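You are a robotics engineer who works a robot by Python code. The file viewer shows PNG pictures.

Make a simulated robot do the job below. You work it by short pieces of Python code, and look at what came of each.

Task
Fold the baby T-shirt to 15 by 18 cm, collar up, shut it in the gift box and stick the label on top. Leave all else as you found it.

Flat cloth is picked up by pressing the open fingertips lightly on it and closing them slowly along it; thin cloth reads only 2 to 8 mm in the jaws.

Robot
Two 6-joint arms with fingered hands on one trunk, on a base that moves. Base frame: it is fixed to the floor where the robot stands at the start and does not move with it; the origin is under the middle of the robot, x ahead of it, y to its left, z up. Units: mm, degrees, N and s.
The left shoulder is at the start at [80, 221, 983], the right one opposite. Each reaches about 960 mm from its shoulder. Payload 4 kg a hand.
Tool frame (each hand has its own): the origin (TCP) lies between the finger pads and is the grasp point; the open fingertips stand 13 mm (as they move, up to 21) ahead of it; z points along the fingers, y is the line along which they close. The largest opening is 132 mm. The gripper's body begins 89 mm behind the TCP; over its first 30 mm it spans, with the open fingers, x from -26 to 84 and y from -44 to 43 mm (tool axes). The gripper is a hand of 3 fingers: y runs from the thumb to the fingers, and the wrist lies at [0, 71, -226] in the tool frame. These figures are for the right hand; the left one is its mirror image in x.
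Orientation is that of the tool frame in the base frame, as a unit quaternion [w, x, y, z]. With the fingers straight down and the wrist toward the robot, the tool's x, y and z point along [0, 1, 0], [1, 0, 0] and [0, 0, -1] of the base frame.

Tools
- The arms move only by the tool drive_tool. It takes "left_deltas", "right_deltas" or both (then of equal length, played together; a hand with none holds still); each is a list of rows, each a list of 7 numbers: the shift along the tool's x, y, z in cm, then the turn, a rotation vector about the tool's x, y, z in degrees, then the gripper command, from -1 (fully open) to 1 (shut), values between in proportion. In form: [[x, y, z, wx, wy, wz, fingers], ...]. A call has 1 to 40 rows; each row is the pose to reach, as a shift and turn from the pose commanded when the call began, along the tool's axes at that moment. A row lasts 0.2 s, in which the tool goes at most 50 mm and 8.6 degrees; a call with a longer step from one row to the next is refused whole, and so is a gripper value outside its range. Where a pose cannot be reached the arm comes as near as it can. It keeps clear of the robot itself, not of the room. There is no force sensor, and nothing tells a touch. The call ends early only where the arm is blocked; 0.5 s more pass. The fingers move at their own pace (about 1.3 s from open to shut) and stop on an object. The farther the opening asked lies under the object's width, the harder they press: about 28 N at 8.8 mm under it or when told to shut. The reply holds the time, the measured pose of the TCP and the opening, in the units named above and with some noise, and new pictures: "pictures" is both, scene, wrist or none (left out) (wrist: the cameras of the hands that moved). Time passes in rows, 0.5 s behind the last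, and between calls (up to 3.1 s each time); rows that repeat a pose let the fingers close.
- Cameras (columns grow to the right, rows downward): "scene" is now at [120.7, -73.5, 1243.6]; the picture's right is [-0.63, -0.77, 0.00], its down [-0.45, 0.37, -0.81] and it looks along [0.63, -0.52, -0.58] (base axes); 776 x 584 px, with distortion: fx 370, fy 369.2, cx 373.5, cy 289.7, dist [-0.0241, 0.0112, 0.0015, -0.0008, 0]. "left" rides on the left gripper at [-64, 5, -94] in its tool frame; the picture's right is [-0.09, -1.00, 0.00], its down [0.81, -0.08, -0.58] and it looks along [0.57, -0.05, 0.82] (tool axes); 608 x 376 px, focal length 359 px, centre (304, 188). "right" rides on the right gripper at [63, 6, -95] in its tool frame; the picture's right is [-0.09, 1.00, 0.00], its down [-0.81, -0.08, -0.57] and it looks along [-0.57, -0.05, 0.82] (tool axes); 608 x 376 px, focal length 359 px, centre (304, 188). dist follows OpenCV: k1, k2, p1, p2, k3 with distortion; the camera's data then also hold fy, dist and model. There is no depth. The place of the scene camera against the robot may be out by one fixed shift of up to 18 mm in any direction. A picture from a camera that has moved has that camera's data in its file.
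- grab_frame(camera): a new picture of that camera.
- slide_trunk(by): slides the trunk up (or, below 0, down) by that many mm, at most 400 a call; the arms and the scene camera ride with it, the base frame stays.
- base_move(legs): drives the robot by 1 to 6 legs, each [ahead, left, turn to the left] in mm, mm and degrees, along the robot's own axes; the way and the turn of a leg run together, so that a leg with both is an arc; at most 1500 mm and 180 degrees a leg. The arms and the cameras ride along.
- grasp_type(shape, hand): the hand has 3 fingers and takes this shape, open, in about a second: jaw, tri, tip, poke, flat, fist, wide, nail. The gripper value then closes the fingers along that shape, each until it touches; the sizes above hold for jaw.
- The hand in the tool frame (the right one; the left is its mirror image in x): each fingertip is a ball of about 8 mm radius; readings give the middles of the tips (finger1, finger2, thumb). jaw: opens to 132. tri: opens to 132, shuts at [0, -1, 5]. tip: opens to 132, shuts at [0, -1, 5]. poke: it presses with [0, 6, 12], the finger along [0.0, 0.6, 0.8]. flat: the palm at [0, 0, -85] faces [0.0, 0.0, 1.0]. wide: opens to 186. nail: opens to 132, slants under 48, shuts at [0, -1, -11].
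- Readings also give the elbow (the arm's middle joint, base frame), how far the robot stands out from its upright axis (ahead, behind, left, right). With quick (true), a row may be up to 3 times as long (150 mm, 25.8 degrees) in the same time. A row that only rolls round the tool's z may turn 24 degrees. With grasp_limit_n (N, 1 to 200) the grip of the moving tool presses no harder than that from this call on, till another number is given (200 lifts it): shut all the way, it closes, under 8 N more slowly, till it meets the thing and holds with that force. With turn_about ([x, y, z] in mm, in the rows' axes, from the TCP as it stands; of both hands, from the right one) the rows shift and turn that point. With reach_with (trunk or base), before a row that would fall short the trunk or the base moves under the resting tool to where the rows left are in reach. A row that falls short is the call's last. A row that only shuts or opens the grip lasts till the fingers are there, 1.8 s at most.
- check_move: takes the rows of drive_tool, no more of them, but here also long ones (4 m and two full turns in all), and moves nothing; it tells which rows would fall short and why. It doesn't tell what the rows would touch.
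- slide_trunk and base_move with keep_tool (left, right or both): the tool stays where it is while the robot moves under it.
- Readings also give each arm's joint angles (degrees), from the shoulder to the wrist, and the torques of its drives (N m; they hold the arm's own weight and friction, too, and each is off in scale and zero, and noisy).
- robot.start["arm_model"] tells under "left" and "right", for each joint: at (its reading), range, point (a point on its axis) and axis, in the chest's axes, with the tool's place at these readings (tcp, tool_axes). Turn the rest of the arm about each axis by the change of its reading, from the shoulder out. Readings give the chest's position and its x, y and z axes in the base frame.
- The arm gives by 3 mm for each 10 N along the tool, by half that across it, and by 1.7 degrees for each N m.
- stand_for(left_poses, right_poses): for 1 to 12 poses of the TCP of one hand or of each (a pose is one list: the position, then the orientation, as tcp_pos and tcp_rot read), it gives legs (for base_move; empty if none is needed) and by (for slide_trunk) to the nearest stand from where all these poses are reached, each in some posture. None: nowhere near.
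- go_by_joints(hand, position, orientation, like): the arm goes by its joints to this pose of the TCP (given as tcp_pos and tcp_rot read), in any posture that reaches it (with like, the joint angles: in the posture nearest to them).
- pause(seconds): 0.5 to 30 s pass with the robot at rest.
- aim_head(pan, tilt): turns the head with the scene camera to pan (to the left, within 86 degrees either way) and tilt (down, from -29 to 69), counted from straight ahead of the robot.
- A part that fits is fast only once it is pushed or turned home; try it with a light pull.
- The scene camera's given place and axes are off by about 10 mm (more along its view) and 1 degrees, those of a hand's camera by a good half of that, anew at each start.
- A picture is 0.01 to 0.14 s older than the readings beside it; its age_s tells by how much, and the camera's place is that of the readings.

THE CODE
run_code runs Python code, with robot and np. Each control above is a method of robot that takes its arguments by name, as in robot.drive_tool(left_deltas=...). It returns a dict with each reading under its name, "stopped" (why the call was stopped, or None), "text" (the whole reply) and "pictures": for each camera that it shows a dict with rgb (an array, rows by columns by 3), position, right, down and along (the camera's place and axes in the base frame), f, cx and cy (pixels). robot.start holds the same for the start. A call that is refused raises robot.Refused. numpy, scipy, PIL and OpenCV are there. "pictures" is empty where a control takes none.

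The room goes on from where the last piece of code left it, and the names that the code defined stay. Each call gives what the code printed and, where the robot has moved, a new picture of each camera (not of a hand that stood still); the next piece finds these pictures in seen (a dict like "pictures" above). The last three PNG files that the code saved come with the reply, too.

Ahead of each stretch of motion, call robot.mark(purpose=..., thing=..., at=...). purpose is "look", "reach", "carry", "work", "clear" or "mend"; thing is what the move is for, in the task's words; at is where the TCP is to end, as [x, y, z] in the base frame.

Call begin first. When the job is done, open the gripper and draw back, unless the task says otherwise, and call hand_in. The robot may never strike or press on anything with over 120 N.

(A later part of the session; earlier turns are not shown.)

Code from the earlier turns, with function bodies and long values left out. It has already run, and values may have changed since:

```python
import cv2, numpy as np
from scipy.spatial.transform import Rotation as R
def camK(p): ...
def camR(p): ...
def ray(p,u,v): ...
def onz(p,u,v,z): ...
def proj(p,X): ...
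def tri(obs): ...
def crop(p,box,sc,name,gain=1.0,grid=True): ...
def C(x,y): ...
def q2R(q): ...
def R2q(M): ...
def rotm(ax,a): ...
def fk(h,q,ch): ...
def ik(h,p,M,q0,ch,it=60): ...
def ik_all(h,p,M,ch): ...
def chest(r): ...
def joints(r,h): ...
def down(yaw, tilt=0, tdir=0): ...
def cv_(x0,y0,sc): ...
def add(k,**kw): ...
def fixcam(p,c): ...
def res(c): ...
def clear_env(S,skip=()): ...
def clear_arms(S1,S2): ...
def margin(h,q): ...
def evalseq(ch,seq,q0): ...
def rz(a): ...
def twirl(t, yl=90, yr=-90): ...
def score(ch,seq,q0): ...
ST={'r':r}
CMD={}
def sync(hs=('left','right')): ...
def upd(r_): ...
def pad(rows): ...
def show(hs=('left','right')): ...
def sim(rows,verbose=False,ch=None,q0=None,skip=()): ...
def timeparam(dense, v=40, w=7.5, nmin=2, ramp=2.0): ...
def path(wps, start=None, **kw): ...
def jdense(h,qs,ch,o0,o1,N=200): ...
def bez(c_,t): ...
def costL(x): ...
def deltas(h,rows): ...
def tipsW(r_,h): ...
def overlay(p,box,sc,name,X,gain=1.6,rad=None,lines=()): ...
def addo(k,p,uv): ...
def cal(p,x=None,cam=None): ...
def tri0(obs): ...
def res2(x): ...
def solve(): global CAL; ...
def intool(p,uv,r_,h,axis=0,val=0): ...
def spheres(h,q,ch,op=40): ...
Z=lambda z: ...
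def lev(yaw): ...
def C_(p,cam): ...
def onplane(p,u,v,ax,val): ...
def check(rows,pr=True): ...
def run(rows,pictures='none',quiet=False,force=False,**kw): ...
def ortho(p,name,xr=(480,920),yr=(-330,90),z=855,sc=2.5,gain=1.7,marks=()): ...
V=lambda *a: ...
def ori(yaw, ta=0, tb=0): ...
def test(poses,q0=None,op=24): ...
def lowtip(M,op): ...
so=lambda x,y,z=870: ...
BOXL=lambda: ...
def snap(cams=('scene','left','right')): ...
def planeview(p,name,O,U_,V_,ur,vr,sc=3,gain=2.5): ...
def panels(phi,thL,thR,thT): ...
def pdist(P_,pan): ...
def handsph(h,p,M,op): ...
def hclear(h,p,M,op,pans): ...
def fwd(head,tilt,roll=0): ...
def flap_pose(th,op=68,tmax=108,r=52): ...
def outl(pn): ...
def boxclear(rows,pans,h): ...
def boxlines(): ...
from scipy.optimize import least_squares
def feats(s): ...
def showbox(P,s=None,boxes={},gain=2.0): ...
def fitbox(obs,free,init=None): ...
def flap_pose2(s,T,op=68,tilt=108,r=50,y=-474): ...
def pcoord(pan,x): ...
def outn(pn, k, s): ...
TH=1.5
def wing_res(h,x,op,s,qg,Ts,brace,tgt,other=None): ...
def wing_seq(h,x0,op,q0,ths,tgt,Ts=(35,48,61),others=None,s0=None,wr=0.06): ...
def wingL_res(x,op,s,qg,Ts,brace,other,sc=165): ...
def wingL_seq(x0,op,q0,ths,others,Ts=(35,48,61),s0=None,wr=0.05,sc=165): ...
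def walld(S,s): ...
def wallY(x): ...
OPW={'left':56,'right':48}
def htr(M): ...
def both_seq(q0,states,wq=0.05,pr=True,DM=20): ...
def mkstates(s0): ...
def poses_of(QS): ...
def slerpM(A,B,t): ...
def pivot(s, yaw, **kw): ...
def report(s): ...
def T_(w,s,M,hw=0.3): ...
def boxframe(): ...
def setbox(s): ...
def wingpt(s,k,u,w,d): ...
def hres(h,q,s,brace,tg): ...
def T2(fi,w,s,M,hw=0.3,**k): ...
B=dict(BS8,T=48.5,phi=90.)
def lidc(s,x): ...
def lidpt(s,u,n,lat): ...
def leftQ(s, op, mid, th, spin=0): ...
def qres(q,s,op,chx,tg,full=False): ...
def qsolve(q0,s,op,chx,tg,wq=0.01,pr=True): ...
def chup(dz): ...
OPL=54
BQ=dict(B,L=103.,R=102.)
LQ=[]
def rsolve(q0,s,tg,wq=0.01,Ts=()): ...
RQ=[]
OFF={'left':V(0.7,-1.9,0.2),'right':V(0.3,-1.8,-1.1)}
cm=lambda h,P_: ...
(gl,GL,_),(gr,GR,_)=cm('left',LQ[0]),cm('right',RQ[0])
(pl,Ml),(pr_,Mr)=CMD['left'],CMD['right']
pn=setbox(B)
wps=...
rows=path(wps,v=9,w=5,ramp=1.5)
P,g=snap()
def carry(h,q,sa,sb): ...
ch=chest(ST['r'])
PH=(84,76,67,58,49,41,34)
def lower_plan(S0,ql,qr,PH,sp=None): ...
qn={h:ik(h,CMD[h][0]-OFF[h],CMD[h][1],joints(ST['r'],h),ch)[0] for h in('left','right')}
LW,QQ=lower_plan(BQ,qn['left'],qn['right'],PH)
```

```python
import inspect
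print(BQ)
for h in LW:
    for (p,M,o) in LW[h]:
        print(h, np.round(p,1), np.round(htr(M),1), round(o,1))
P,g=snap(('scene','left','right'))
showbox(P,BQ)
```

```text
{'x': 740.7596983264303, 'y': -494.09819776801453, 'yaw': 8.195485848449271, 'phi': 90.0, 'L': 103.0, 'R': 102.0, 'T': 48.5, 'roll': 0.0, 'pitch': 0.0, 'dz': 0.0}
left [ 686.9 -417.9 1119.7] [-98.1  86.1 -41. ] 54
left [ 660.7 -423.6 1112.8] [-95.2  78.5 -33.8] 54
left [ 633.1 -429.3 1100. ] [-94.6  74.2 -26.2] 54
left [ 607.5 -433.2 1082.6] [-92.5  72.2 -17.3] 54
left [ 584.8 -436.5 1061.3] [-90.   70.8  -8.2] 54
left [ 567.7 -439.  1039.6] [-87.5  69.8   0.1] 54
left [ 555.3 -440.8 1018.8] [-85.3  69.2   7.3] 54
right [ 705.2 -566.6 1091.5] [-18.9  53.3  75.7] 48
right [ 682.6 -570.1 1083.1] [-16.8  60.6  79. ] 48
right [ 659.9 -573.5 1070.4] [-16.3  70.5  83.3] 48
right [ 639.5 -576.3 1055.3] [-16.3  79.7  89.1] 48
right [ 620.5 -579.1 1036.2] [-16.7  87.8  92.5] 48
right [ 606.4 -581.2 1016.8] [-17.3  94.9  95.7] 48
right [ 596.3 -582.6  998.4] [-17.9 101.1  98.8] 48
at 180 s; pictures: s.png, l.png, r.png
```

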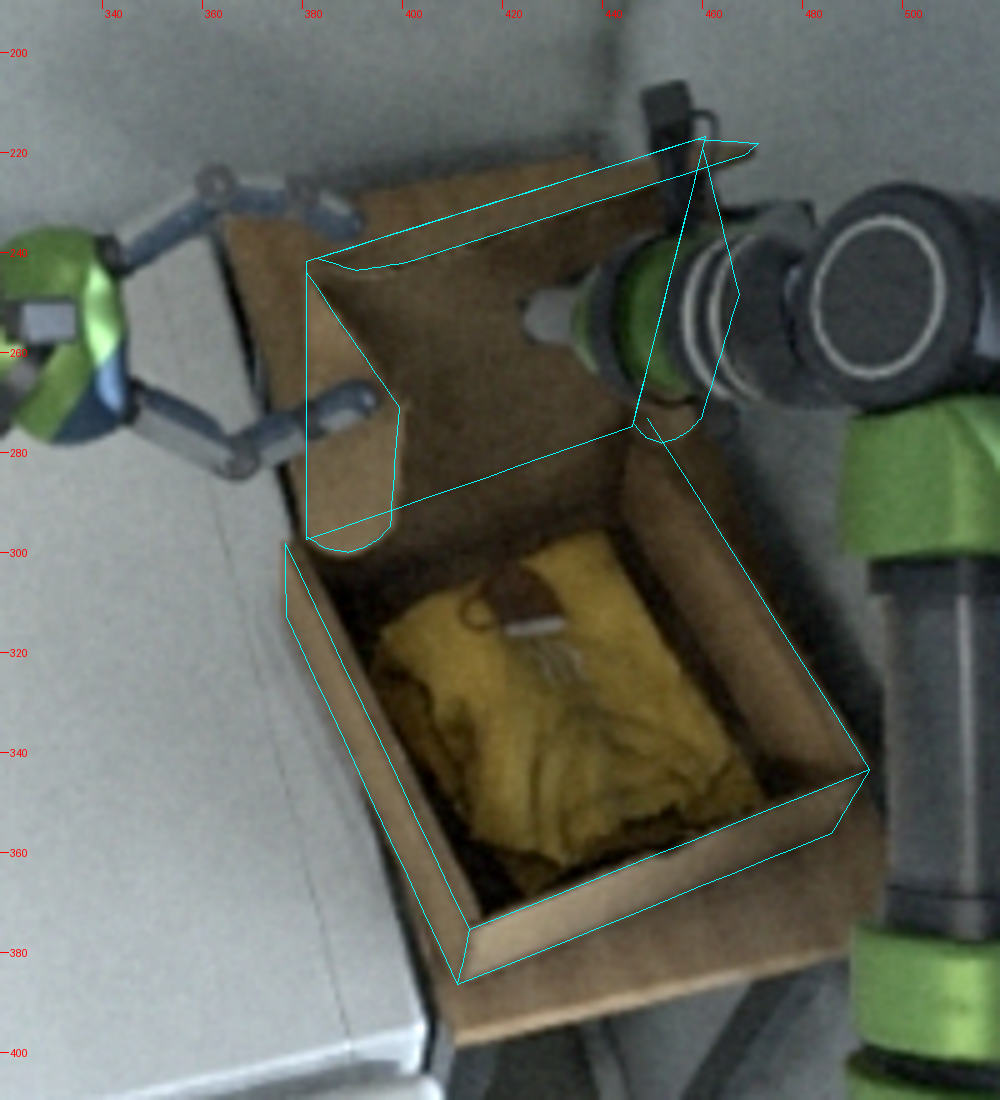

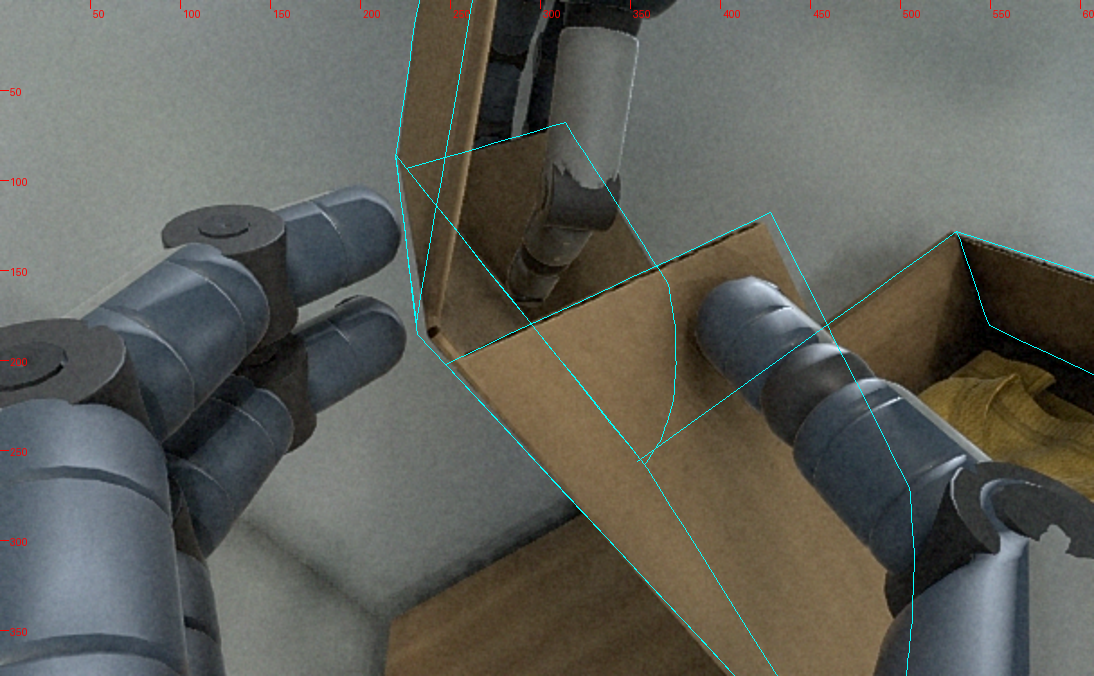

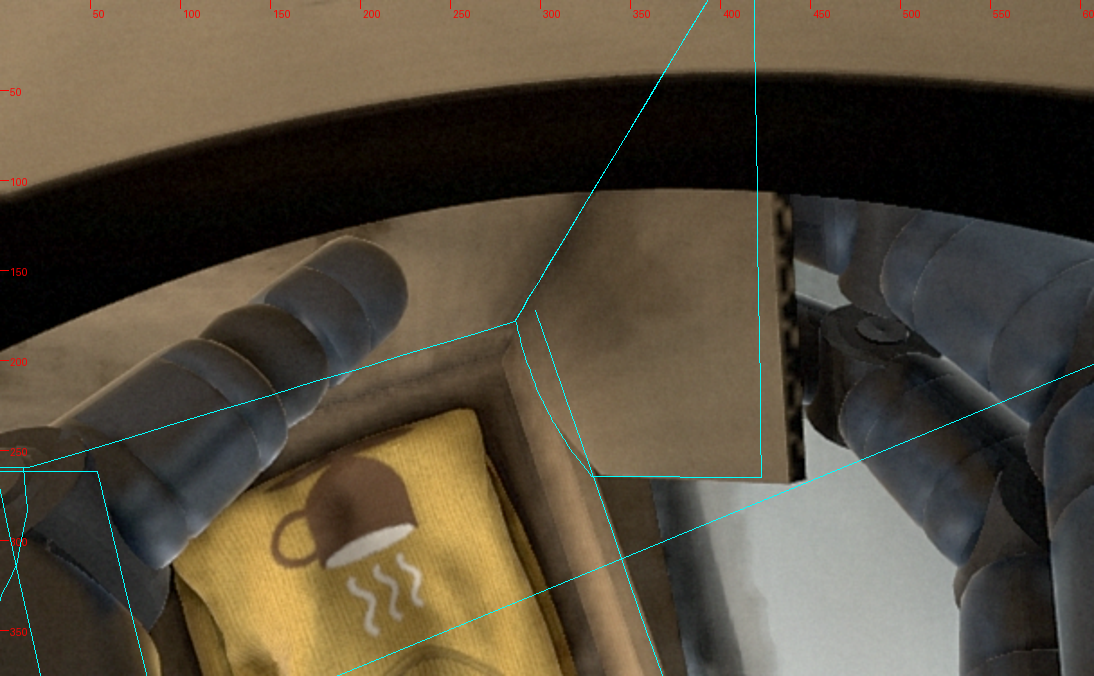

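```python
rows=path({h:LW[h][:2] for h in LW},v=10,w=4)
q=sim(rows,skip=('back','boxL','boxR','boxF'))
robot.mark(purpose='work',thing='gift box lid',at=[float(x) for x in LW['left'][1][0]])
r=run(rows)
P,g=snap()
S76=dict(BQ,phi=77.5)
showbox(P,S76)
```

```text
n 8 {'err': (np.float64(0.0), 7, 'right'), 'arms': ((64, 'finger-finger'), 0), 'left': ((164, 'hand-back'), 0), 'left_m': (4.6, 0), 'right': ((25, 'fore-rwall'), 6), 'right_m': (26.5, 6)} {'left': [-18.0, 27.0, 74.0, 49.0, -109.0, -44.0], 'right': [18.0, -11.0, 120.0, 45.0, -67.0, 53.0]}
left [ 660.1 -420.7 1112.7] off [-0.6  2.9 -0.1] ang 0.3 w 54.1 q [ -17.6   27.    74.8   48.8 -109.5  -44.2] tq [-0.71, 16.67, 7.27, 0.77, 0.4, -0.04]
right [ 682.7 -568.1 1084.2] off [0.1 2.  1.1] ang 0.3 w 48.5 q [ 17.2 -10.6 120.9  44.  -67.   54. ] tq [-1.42, 5.06, 8.24, 0.49, 0.24, -0.08]
t 181.8 chest [117.0, -264.3, 1500.9] stopped None
at 182 s; pictures: scene, right, left, s.png, l.png, r.png
```

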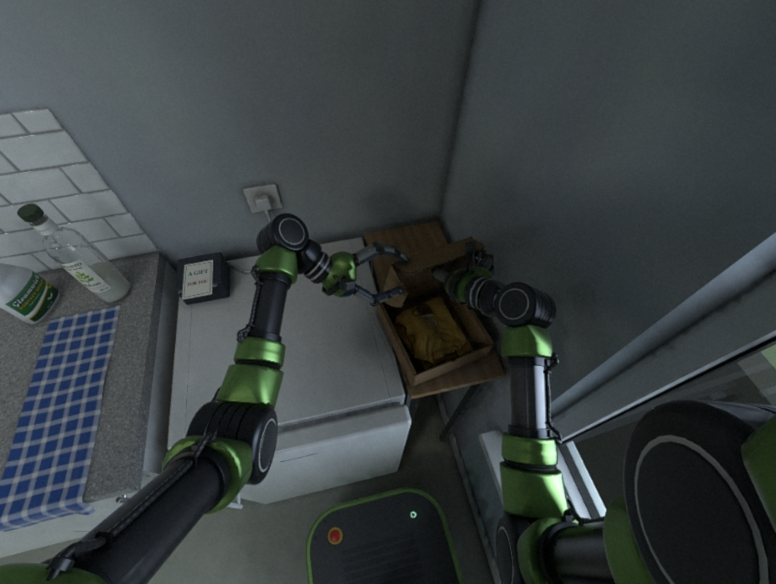

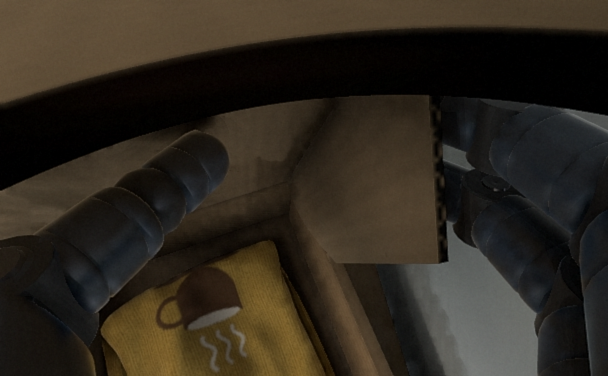

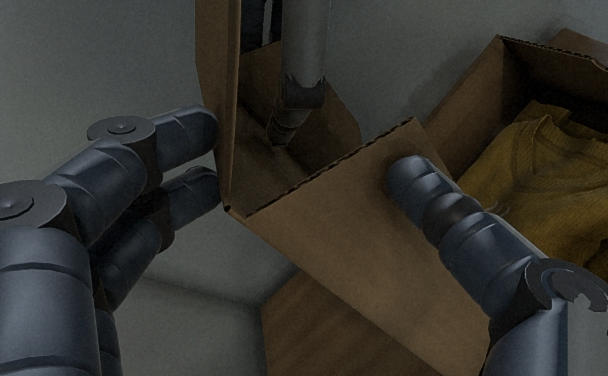

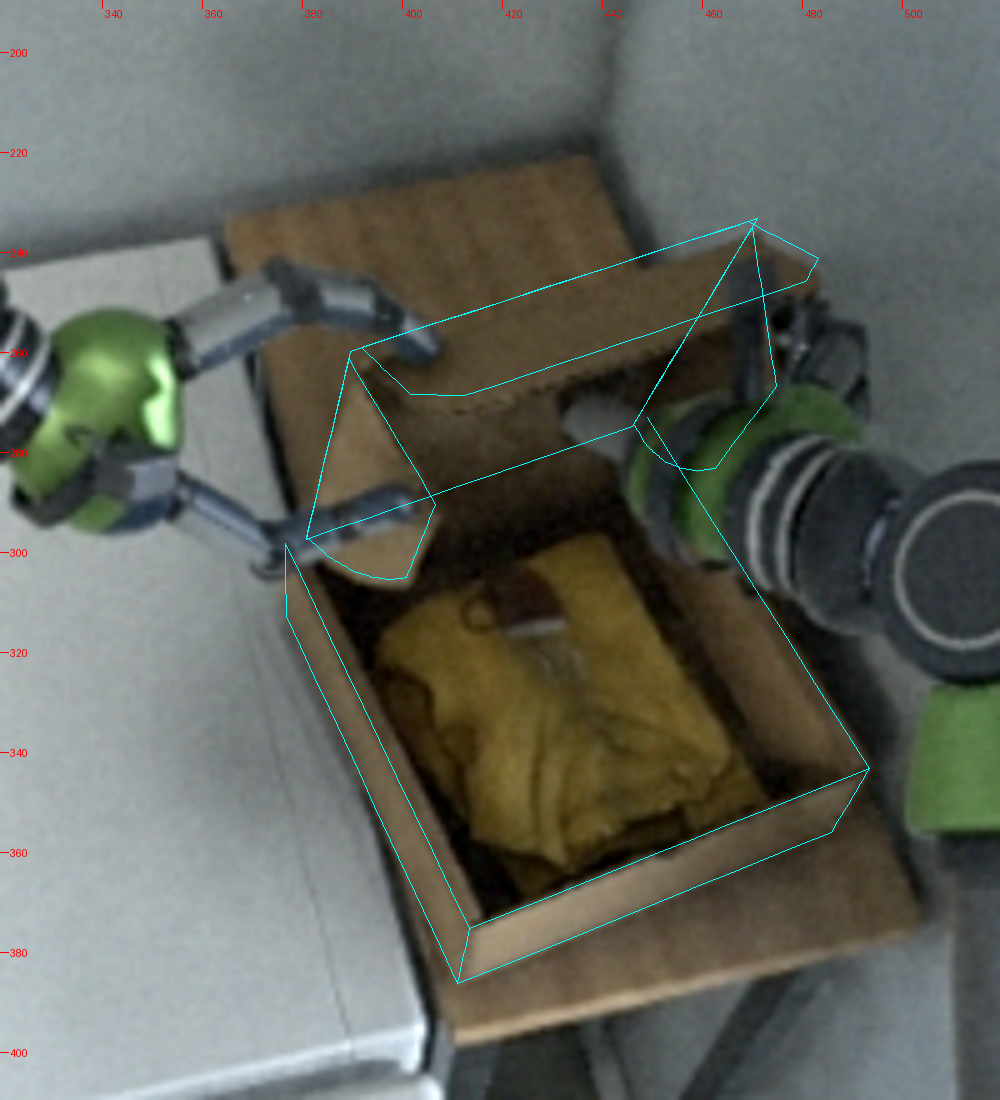

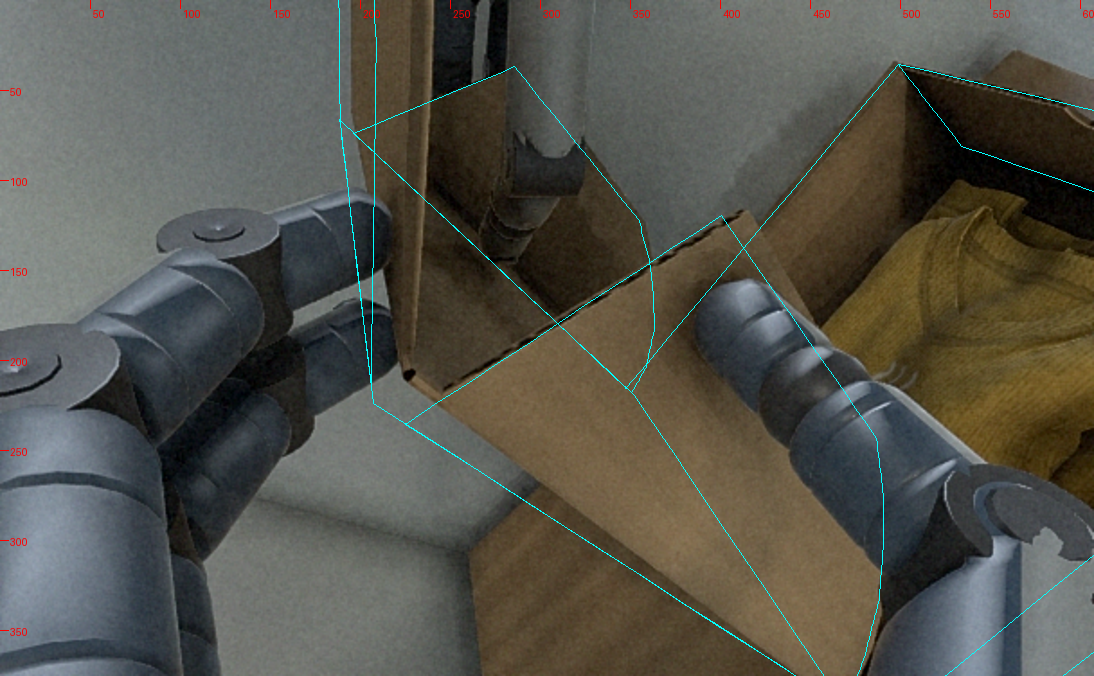

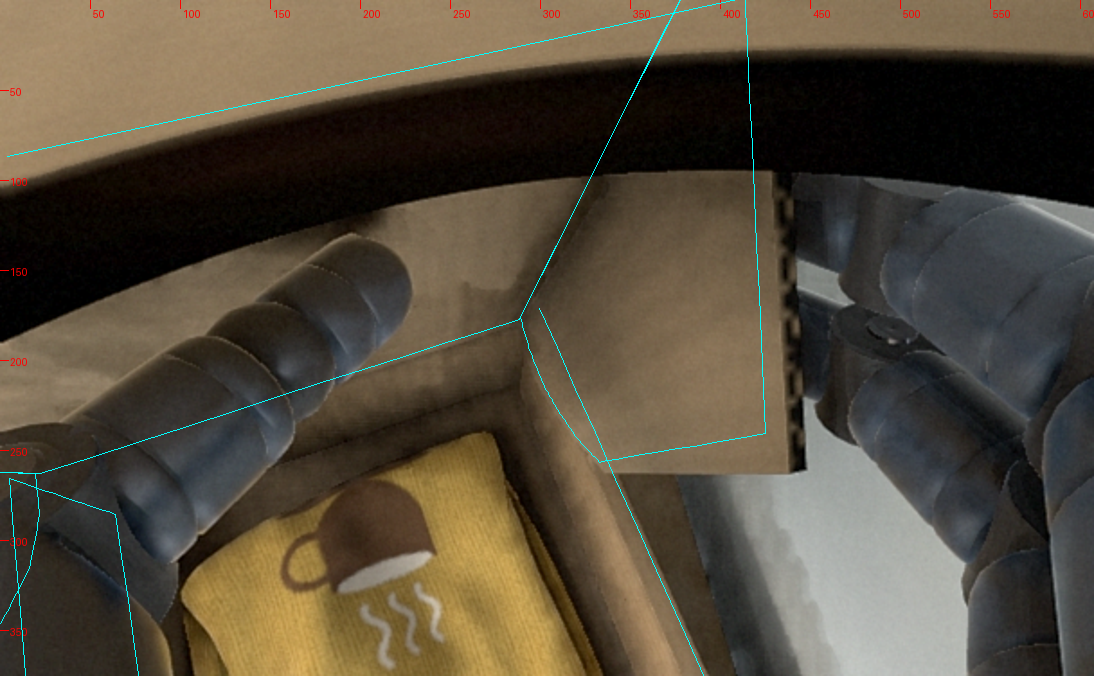

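```python
rows=path({h:LW[h][2:4] for h in LW},v=12,w=4)
q=sim(rows,skip=('back','boxL','boxR','boxF'))
robot.mark(purpose='work',thing='gift box lid',at=[float(x) for x in LW['left'][3][0]])
r=run(rows)
P,g=snap()
S58=dict(BQ,phi=57.5,T=52)
showbox(P,S58)
```

```text
n 8 {'err': (np.float64(0.0), 7, 'right'), 'arms': ((58, 'finger-finger'), 6), 'left': ((160, 'hand-boxL'), 7), 'left_m': (6.0, 0), 'right': ((24, 'fore-rwall'), 2), 'right_m': (26.7, 0)} {'left': [-23.0, 16.0, 91.0, 36.0, -103.0, -49.0], 'right': [24.0, -22.0, 111.0, 79.0, -49.0, 12.0]}
left [ 606.8 -430.7 1083.1] off [-0.7  2.5  0.5] ang 0.1 w 53.7 q [ -23.1   16.2   91.2   36.1 -103.   -48.8] tq [-0.94, 13.09, 6.93, 0.5, 0.47, -0.02]
right [ 638.7 -574.8 1056.2] off [-0.8  1.5  0.9] ang 0.3 w 47.9 q [ 23.  -22.5 112.   78.7 -48.3  13.1] tq [-1.06, 2.47, 8.47, 0.55, -0.18, -0.25]
t 184.0 chest [115.8, -264.2, 1500.9] stopped None
at 184 s; pictures: scene, right, left, s.png, l.png, r.png
```

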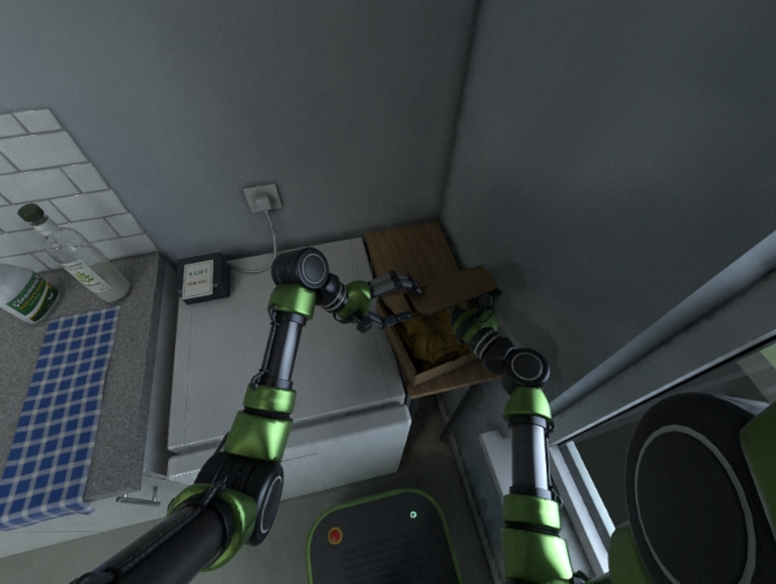

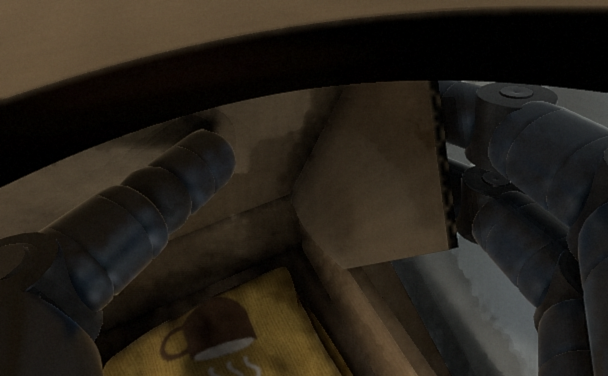

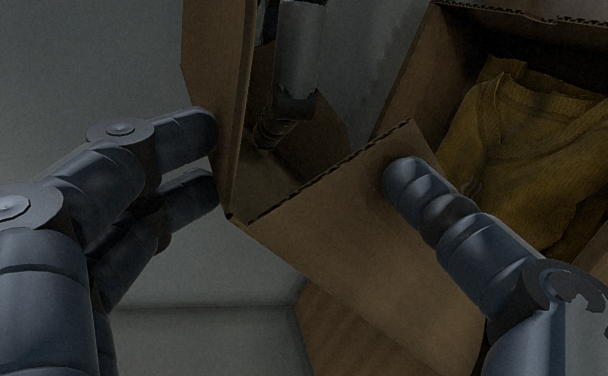

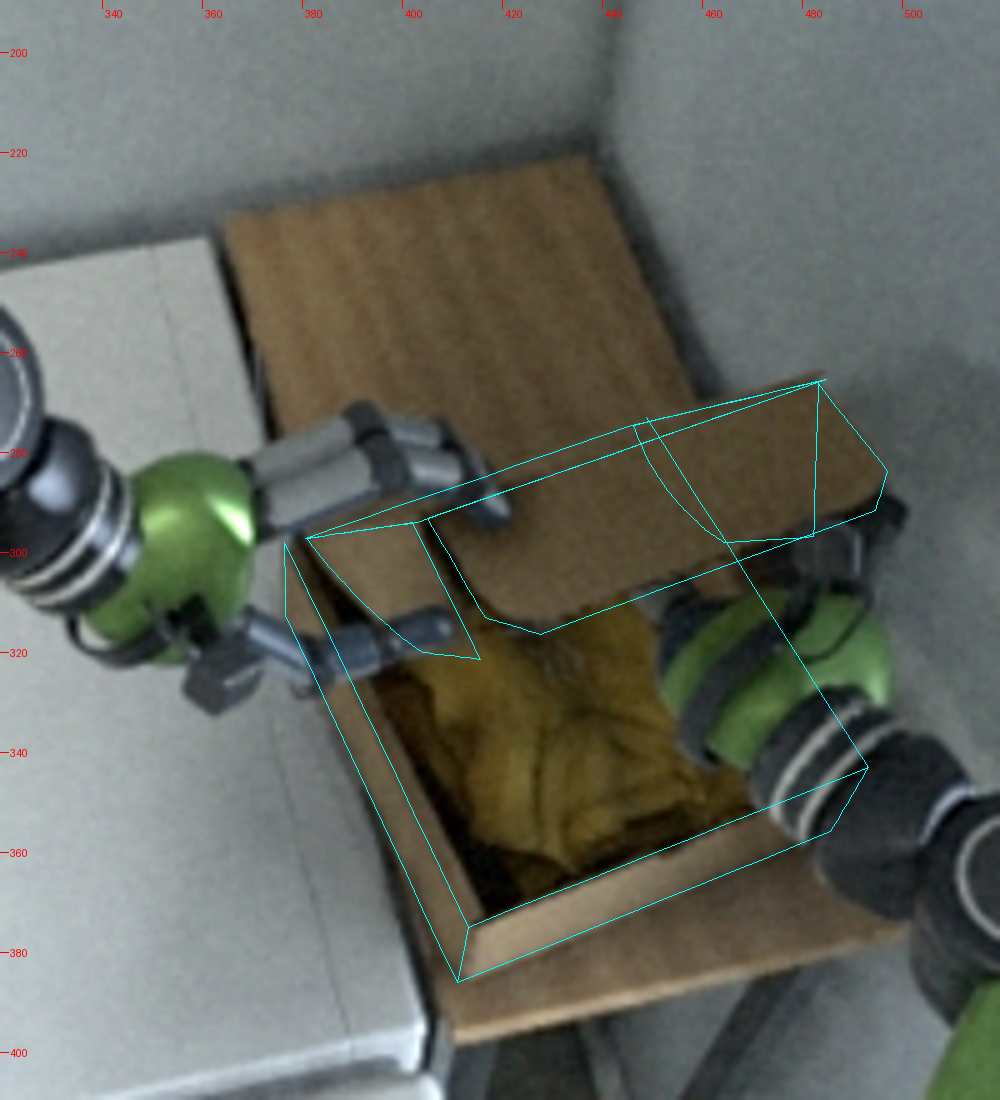

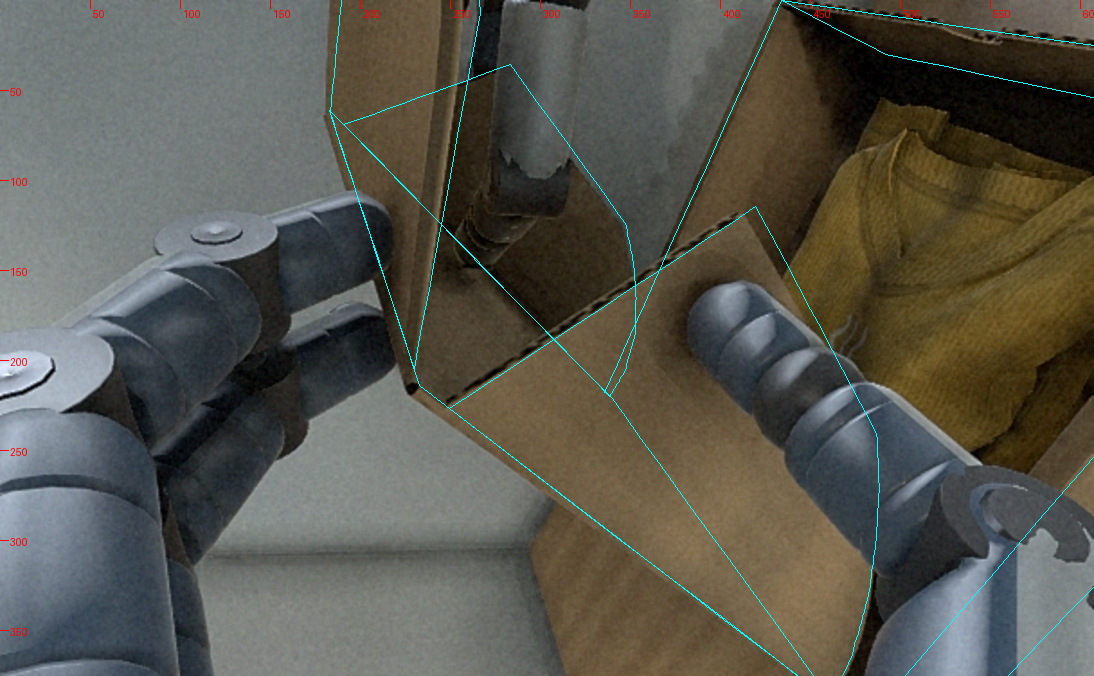

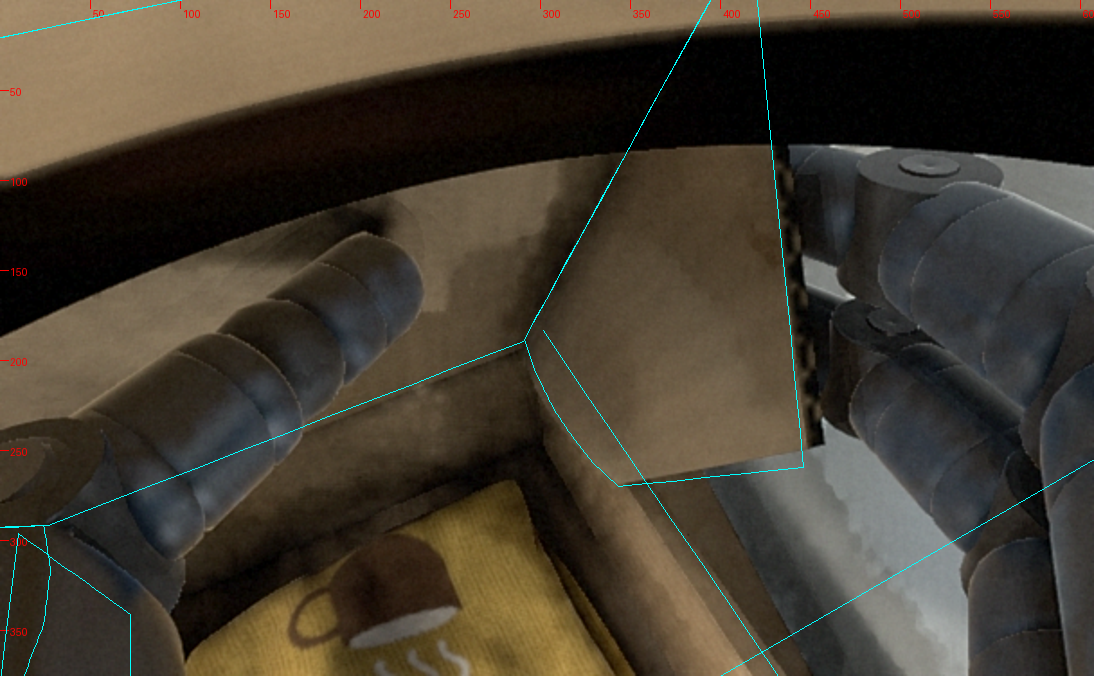

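```python
rows=path({h:LW[h][4:] for h in LW},v=12,w=4)
q=sim(rows,skip=('back','boxL','boxR','boxF'))
robot.mark(purpose='work',thing='gift box lid',at=[float(x) for x in LW['left'][-1][0]])
r=run(rows)
P,g=snap()
S34=dict(BQ,phi=34,T=52)
showbox(P,S34)
```

```text
n 9 {'err': (np.float64(0.0), 8, 'right'), 'arms': ((57, 'finger-finger'), 7), 'left': ((102, 'hand-boxL'), 8), 'left_m': (13.0, 0), 'right': ((8, 'hand-boxF'), 8), 'right_m': (36.4, 0)} {'left': [-32.0, 2.0, 100.0, 20.0, -80.0, -57.0], 'right': [28.0, -19.0, 82.0, 123.0, -65.0, -40.0]}
right hand would fall short: row 3, 4, 5, 6 (row 3: the arm would meet the robot's body; short by 5.0 mm and 2.0 degrees; another posture of the arm reaches the last pose; with reach_with the robot looks for a place from which the rows are in reach)
left fingertips at the last pose, as now bent (base frame): [[540.0, -457.0, 1048.0], [563.0, -456.0, 1051.0], [558.0, -430.0, 985.0]]
right fingertips at the last pose, as now bent (base frame): [[590.0, -615.0, 1007.0], [596.0, -613.0, 984.0], [608.0, -551.0, 1005.0]]
Traceback (most recent call last):
  File "code141", line 4, in <module>
    r=run(rows)
  File "code32", line 9, in run
    if not force and not check(part): raise RuntimeError('out of reach')
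                                      ^^^^^^^^^^^^^^^^^^^^^^^^^^^^^^^^^^
RuntimeError: out of reach
at 184 s; pictures: scene
```

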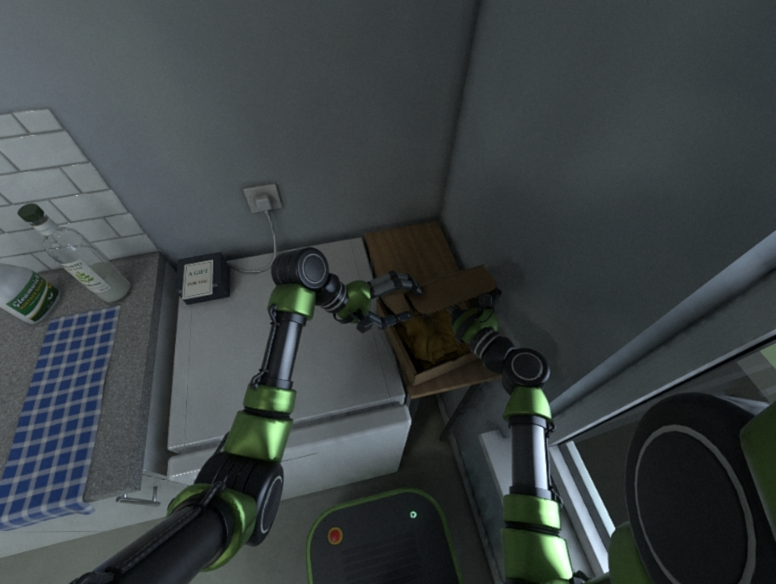

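```python
ch=chest(ST['r'])
q={h:joints(ST['r'],h) for h in('left','right')}
qq=q['right']
for i,(p,M,o) in enumerate(rows['right']):
    qq,e=ik('right',np.array(p,float),M,qq,ch)
    out=fk('right',qq,ch)
    print(i,np.round(p),np.round(htr(M)),qq.round(1),[np.round(x) for x in out[2]] if i in(0,2,3,6,7,8) else '')
print(ST['r'].get('right_elbow'), [k for k in ST['r'].keys()])
print(robot.start['arm_model']['right'])
```

```text
0 [ 638. -577. 1054.] [-16.  80.  89.] [ 23.7 -22.3 110.6  81.2 -48.7  10.3] [array([ 191., -485., 1605.]), array([ 192., -485., 1501.]), array([  94., -441., 1140.]), array([ 193., -486., 1099.]), array([ 404., -582., 1092.]), array([ 468., -554., 1082.])]
1 [ 632. -577. 1048.] [-16.  83.  90.] [ 24.5 -22.9 108.4  86.8 -48.8   3.7] 
2 [ 625. -578. 1041.] [-17.  86.  92.] [ 25.4 -23.3 105.1  94.2 -49.7  -5. ] [array([ 191., -485., 1605.]), array([ 192., -485., 1501.]), array([  90., -436., 1142.]), array([ 182., -481., 1089.]), array([ 389., -582., 1055.]), array([ 453., -554., 1053.])]
3 [ 618. -579. 1033.] [-17.  89.  93.] [ 26.2 -23.3 101.3 101.3 -51.4 -13.3] [array([ 191., -485., 1605.]), array([ 192., -485., 1501.]), array([  90., -434., 1142.]), array([ 179., -479., 1082.]), array([ 382., -582., 1034.]), array([ 446., -554., 1035.])]
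4 [ 612. -580. 1025.] [-17.  92.  94.] [ 27.  -22.9  97.2 107.5 -54.  -20.8] 
5 [ 606. -581. 1016.] [-17.  95.  96.] [ 27.5 -22.1  92.6 113.2 -57.1 -27.9] 
6 [ 601. -582. 1008.] [-18.  98.  97.] [ 28.  -20.9  87.6 118.2 -61.  -34.1] [array([ 191., -485., 1605.]), array([ 192., -485., 1501.]), array([ 106., -438., 1137.]), array([ 181., -479., 1059.]), array([ 368., -582.,  967.]), array([ 431., -555.,  980.])]
7 [ 597. -582. 1001.] [-18. 100.  98.] [ 28.2 -19.6  83.4 121.6 -64.1 -38.6] [array([ 191., -485., 1605.]), array([ 192., -485., 1501.]), array([ 113., -442., 1135.]), array([ 184., -481., 1053.]), array([ 367., -582.,  950.]), array([ 429., -555.,  966.])]
8 [ 596. -583.  998.] [-18. 101.  99.] [ 28.2 -19.2  81.9 122.7 -65.2 -40. ] [array([ 191., -485., 1605.]), array([ 192., -485., 1501.]), array([ 115., -443., 1134.]), array([ 185., -482., 1051.]), array([ 366., -582.,  944.]), array([ 429., -555.,  961.])]
[92.0, -442.0, 1140.0] ['stopped', 'text', 'time_s', 'left_tcp_pos', 'left_tcp_rot', 'left_grip_width', 'left_shape', 'left_fingertips', 'left_joint angles', 'left_joint torques', 'left_elbow', 'right_tcp_pos', 'right_tcp_rot', 'right_grip_width', 'right_shape', 'right_fingertips', 'right_joint angles', 'right_joint torques', 'right_elbow', "left joints allow a turn about the tool's z of", "right joints allow a turn about the tool's z of", 'trunk travel left (down, up)', 'robot x, y, heading', 'stands out', 'chest position', 'chest axes', 'head pan, tilt', 'pictures']
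{'at': [30.89, 76.57, 0.0, 130.99, 21.37, 115.08, -15.2], 'range': [[-107.0, 107.0], [-66.0, 124.0], [0.0, 0.0], [2.0, 147.0], [-164.0, 164.0], [-115.0, 115.0], [-172.0, 172.0]], 'point': [[78.3, -220.1, 104.0], [78.5, -220.2, 0.4], [172.4, -276.4, -25.5], [399.1, -412.0, -49.1], [384.3, -403.2, 65.4], [291.7, -347.8, 271.4], [246.8, -347.9, 217.7]], 'axis': [[0.0016, -0.0006, -1.0], [-0.5134, -0.8582, -0.0003], [0.0, 0.0, 0.0], [-0.5134, -0.8582, -0.0003], [-0.3985, 0.2381, 0.8857], [-0.2011, -0.9649, 0.1689], [-0.6415, -0.0006, -0.7671]], 'slides': [False, False, False, False, False, False, False], 'tcp': [221.3, -348.0, 45.7], 'tool_axes': [[0.0, 1.0, -0.0008], [1.0, 0.0, 0.0017], [0.0017, -0.0008, -1.0]]}
at 184 s; pictures: none, as the robot has not moved
```

```python
def rsolve2(q0,s,tg,wq=0.01,Ts=(),ey=-443):
    def f(dx):
        ex=[]
        p,M,pts,_=fk('right',q0+dx,ch)
        for T in Ts:
            S,N=handsph('right',p,M,48); ex+=list(0.5*np.minimum(0,pdist(S[:,:3],setbox(dict(s,T=T))['flap'])-S[:,3]-4))
        ex.append(1.5*max(0,pts[2][1]-ey))
        return np.r_[hres('right',q0+dx,s,0,tg)[0],ex,wq*dx,tg['hw']*np.degrees(R.from_matrix(tg['htr'].T@M).as_rotvec())]
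    r=least_squares(f,np.zeros(6),max_nfev=50,jac=lambda dx:np.array([(f(dx+0.05*e)-f(dx-0.05*e))/0.1 for e in np.eye(6)]).T); q=q0+r.x
    _,A,info=hres('right',q,s,0,tg); p,M,pts,_=fk('right',q,ch); print(round(r.cost,1),p.round(),htr(M).round(),q.round(),info,'wall',round((A[:,1]-A[:,3]-wallY(A[:,0])).min()),pts[2].round()); return q
ql,qr,sp=QQ[3]; RW=[]
for k,ph in ((4,49),(5,41),(6,34)):
    s=dict(BQ,phi=float(ph),T=60.); qr=carry('right',qr,sp,s); sp=s
    qr=rsolve2(qr,dict(s,T=50.),T2(0,24,183,fwd(-21,48+(90-ph)*0.8,76),0.05,om=0.5),wq=0.05,Ts=(62,))
    p,M,_,_=fk('right',qr,ch); RW.append((p+OFF['right'],M,48))
rows=path({'left':LW['left'][4:],'right':RW},v=12,w=4)
q=sim(rows,skip=('back','boxL','boxR','boxF')); print(check(rows))
```

```text
2.0 [ 623. -578. 1035.] [-17.  98.  90.] [ 25. -21.  94. 111. -53. -31.] f(183,24) d[-0.  4.] th(155,-40,2) wall 19 [ 103. -443. 1137.]
1.3 [ 609. -580. 1016.] [-18. 105.  94.] [ 26. -18.  83. 123. -63. -46.] f(184,25) d[-0.  4.] th(155,-40,2) wall 18 [ 119. -449. 1133.]
1.9 [ 598. -582.  998.] [-19. 110.  98.] [ 26. -15.  72. 130. -72. -54.] f(184,25) d[-0.  4.] th(157,-39,2) wall 18 [ 140. -459. 1129.]
n 11 {'err': (np.float64(0.0), 10, 'right'), 'arms': ((59, 'finger-finger'), 0), 'left': ((102, 'hand-boxL'), 10), 'left_m': (12.8, 0), 'right': ((-7, 'hand-boxF'), 9), 'right_m': (34.3, 10)} {'left': [-32.0, 2.0, 100.0, 20.0, -80.0, -57.0], 'right': [27.0, -14.0, 72.0, 130.0, -72.0, -54.0]}
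True
at 184 s; pictures: scene
```

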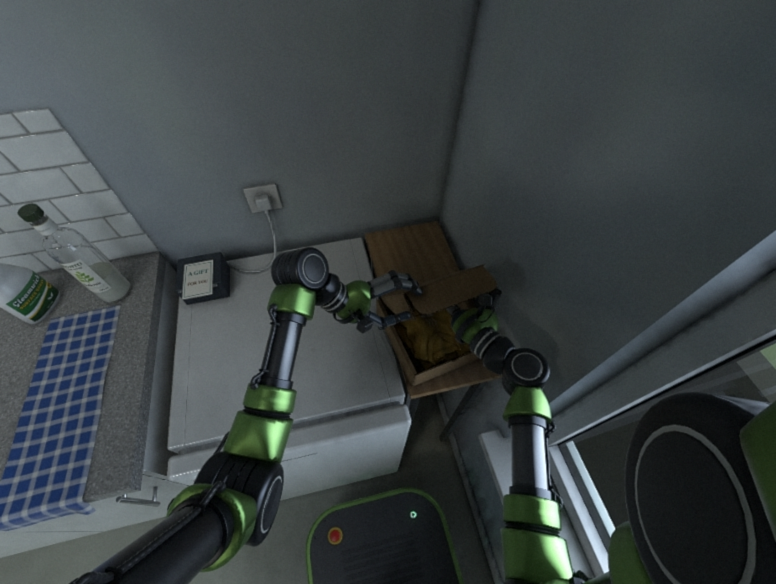

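```python
o_,B_=boxframe()
def phi_of_left(p,M):
    S,N=handsph('left',np.array(p,float)-OFF['left'],M,OPL); t=S[N.index('f2tip'),:3]
    best=min(np.arange(10,90,0.1),key=lambda ph:abs(lidc(dict(BQ,phi=ph),t)[1]-8.5)); return best
ok=True
for (pl,Ml,_),(p,M,o) in zip(rows['left'],rows['right']):
    ph=phi_of_left(pl,Ml); s=dict(BQ,phi=ph,T=54.); pn=setbox(s); S,N=handsph('right',np.array(p)-OFF['right'],M,48)
    t=S[N.index('f1tip'),:3]; wd=walld(S,s)
    print(round(ph,1),'wing gap',round((t-pn['wR'][0])@outn(pn,'wR',s)-8-TH,1),hclear('right',np.array(p)-OFF['right'],M,48,{k:pn[k] for k in('lid','flap')}),'walls',round(wd.min()),N[wd.argmin()])
```

```text
57.5 wing gap 0.0 {'lid': (2.4, 'thtip'), 'flap': (6.4, 'cam'), 'wall': (28, 'wrist')} walls 94 brk
56.1 wing gap 0.2 {'lid': (2.5, 'thtip'), 'flap': (7.4, 'cam'), 'wall': (28, 'wrist')} walls 84 brk
54.1 wing gap 0.2 {'lid': (2.3, 'thtip'), 'flap': (6.0, 'cam'), 'wall': (28, 'wrist')} walls 71 brk
52.2 wing gap 0.2 {'lid': (2.5, 'thtip'), 'flap': (5.1, 'cam'), 'wall': (28, 'wrist')} walls 58 brk
50.2 wing gap 0.1 {'lid': (2.4, 'thtip'), 'flap': (5.0, 'cam'), 'wall': (28, 'wrist')} walls 46 brk
47.7 wing gap 0.0 {'lid': (2.5, 'thtip'), 'flap': (5.3, 'cam'), 'wall': (28, 'wrist')} walls 33 brk
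44.3 wing gap 0.1 {'lid': (2.5, 'thtip'), 'flap': (5.4, 'cam'), 'wall': (28, 'wrist')} walls 21 brk
40.9 wing gap 0.0 {'lid': (2.6, 'thtip'), 'flap': (5.8, 'cam'), 'wall': (28, 'wrist')} walls 11 brk
37.4 wing gap -0.0 {'lid': (2.4, 'thtip'), 'flap': (5.8, 'cam'), 'wall': (27, 'f1_2')} walls 7 brk
34.9 wing gap 0.0 {'lid': (2.6, 'thtip'), 'flap': (6.2, 'cam'), 'wall': (27, 'f1_2')} walls 7 brk
34.0 wing gap -0.0 {'lid': (2.5, 'thtip'), 'flap': (6.2, 'cam'), 'wall': (27, 'f1_2')} walls 8 brk
at 184 s; pictures: none, as the robot has not moved
```

```python
rows=path({'left':LW['left'][4:6],'right':RW[:2]},v=12,w=4)
robot.mark(purpose='work',thing='gift box lid',at=[float(x) for x in LW['left'][5][0]])
r=run(rows)
P,g=snap()
S41=dict(BQ,phi=41,T=52)
showbox(P,S41)
```

```text
left [ 566.7 -436.7 1039.9] off [-1.   2.3  0.3] ang 0.3 w 54.6 q [-28.8   5.7  99.4  25.2 -88.4 -55. ] tq [-0.52, 9.63, 6.34, 0.45, 0.4, -0.04]
right [ 608.9 -580.5 1015.4] off [-0.1  1.7  0.5] ang 0.3 w 46.8 q [ 26.1 -18.2  82.9 122.9 -62.9 -45.8] tq [-0.86, 4.37, 8.09, 0.2, -1.24, -0.36]
t 186.4 chest [115.8, -264.4, 1500.9] stopped None
at 186 s; pictures: scene, right, left, s.png, l.png, r.png
```

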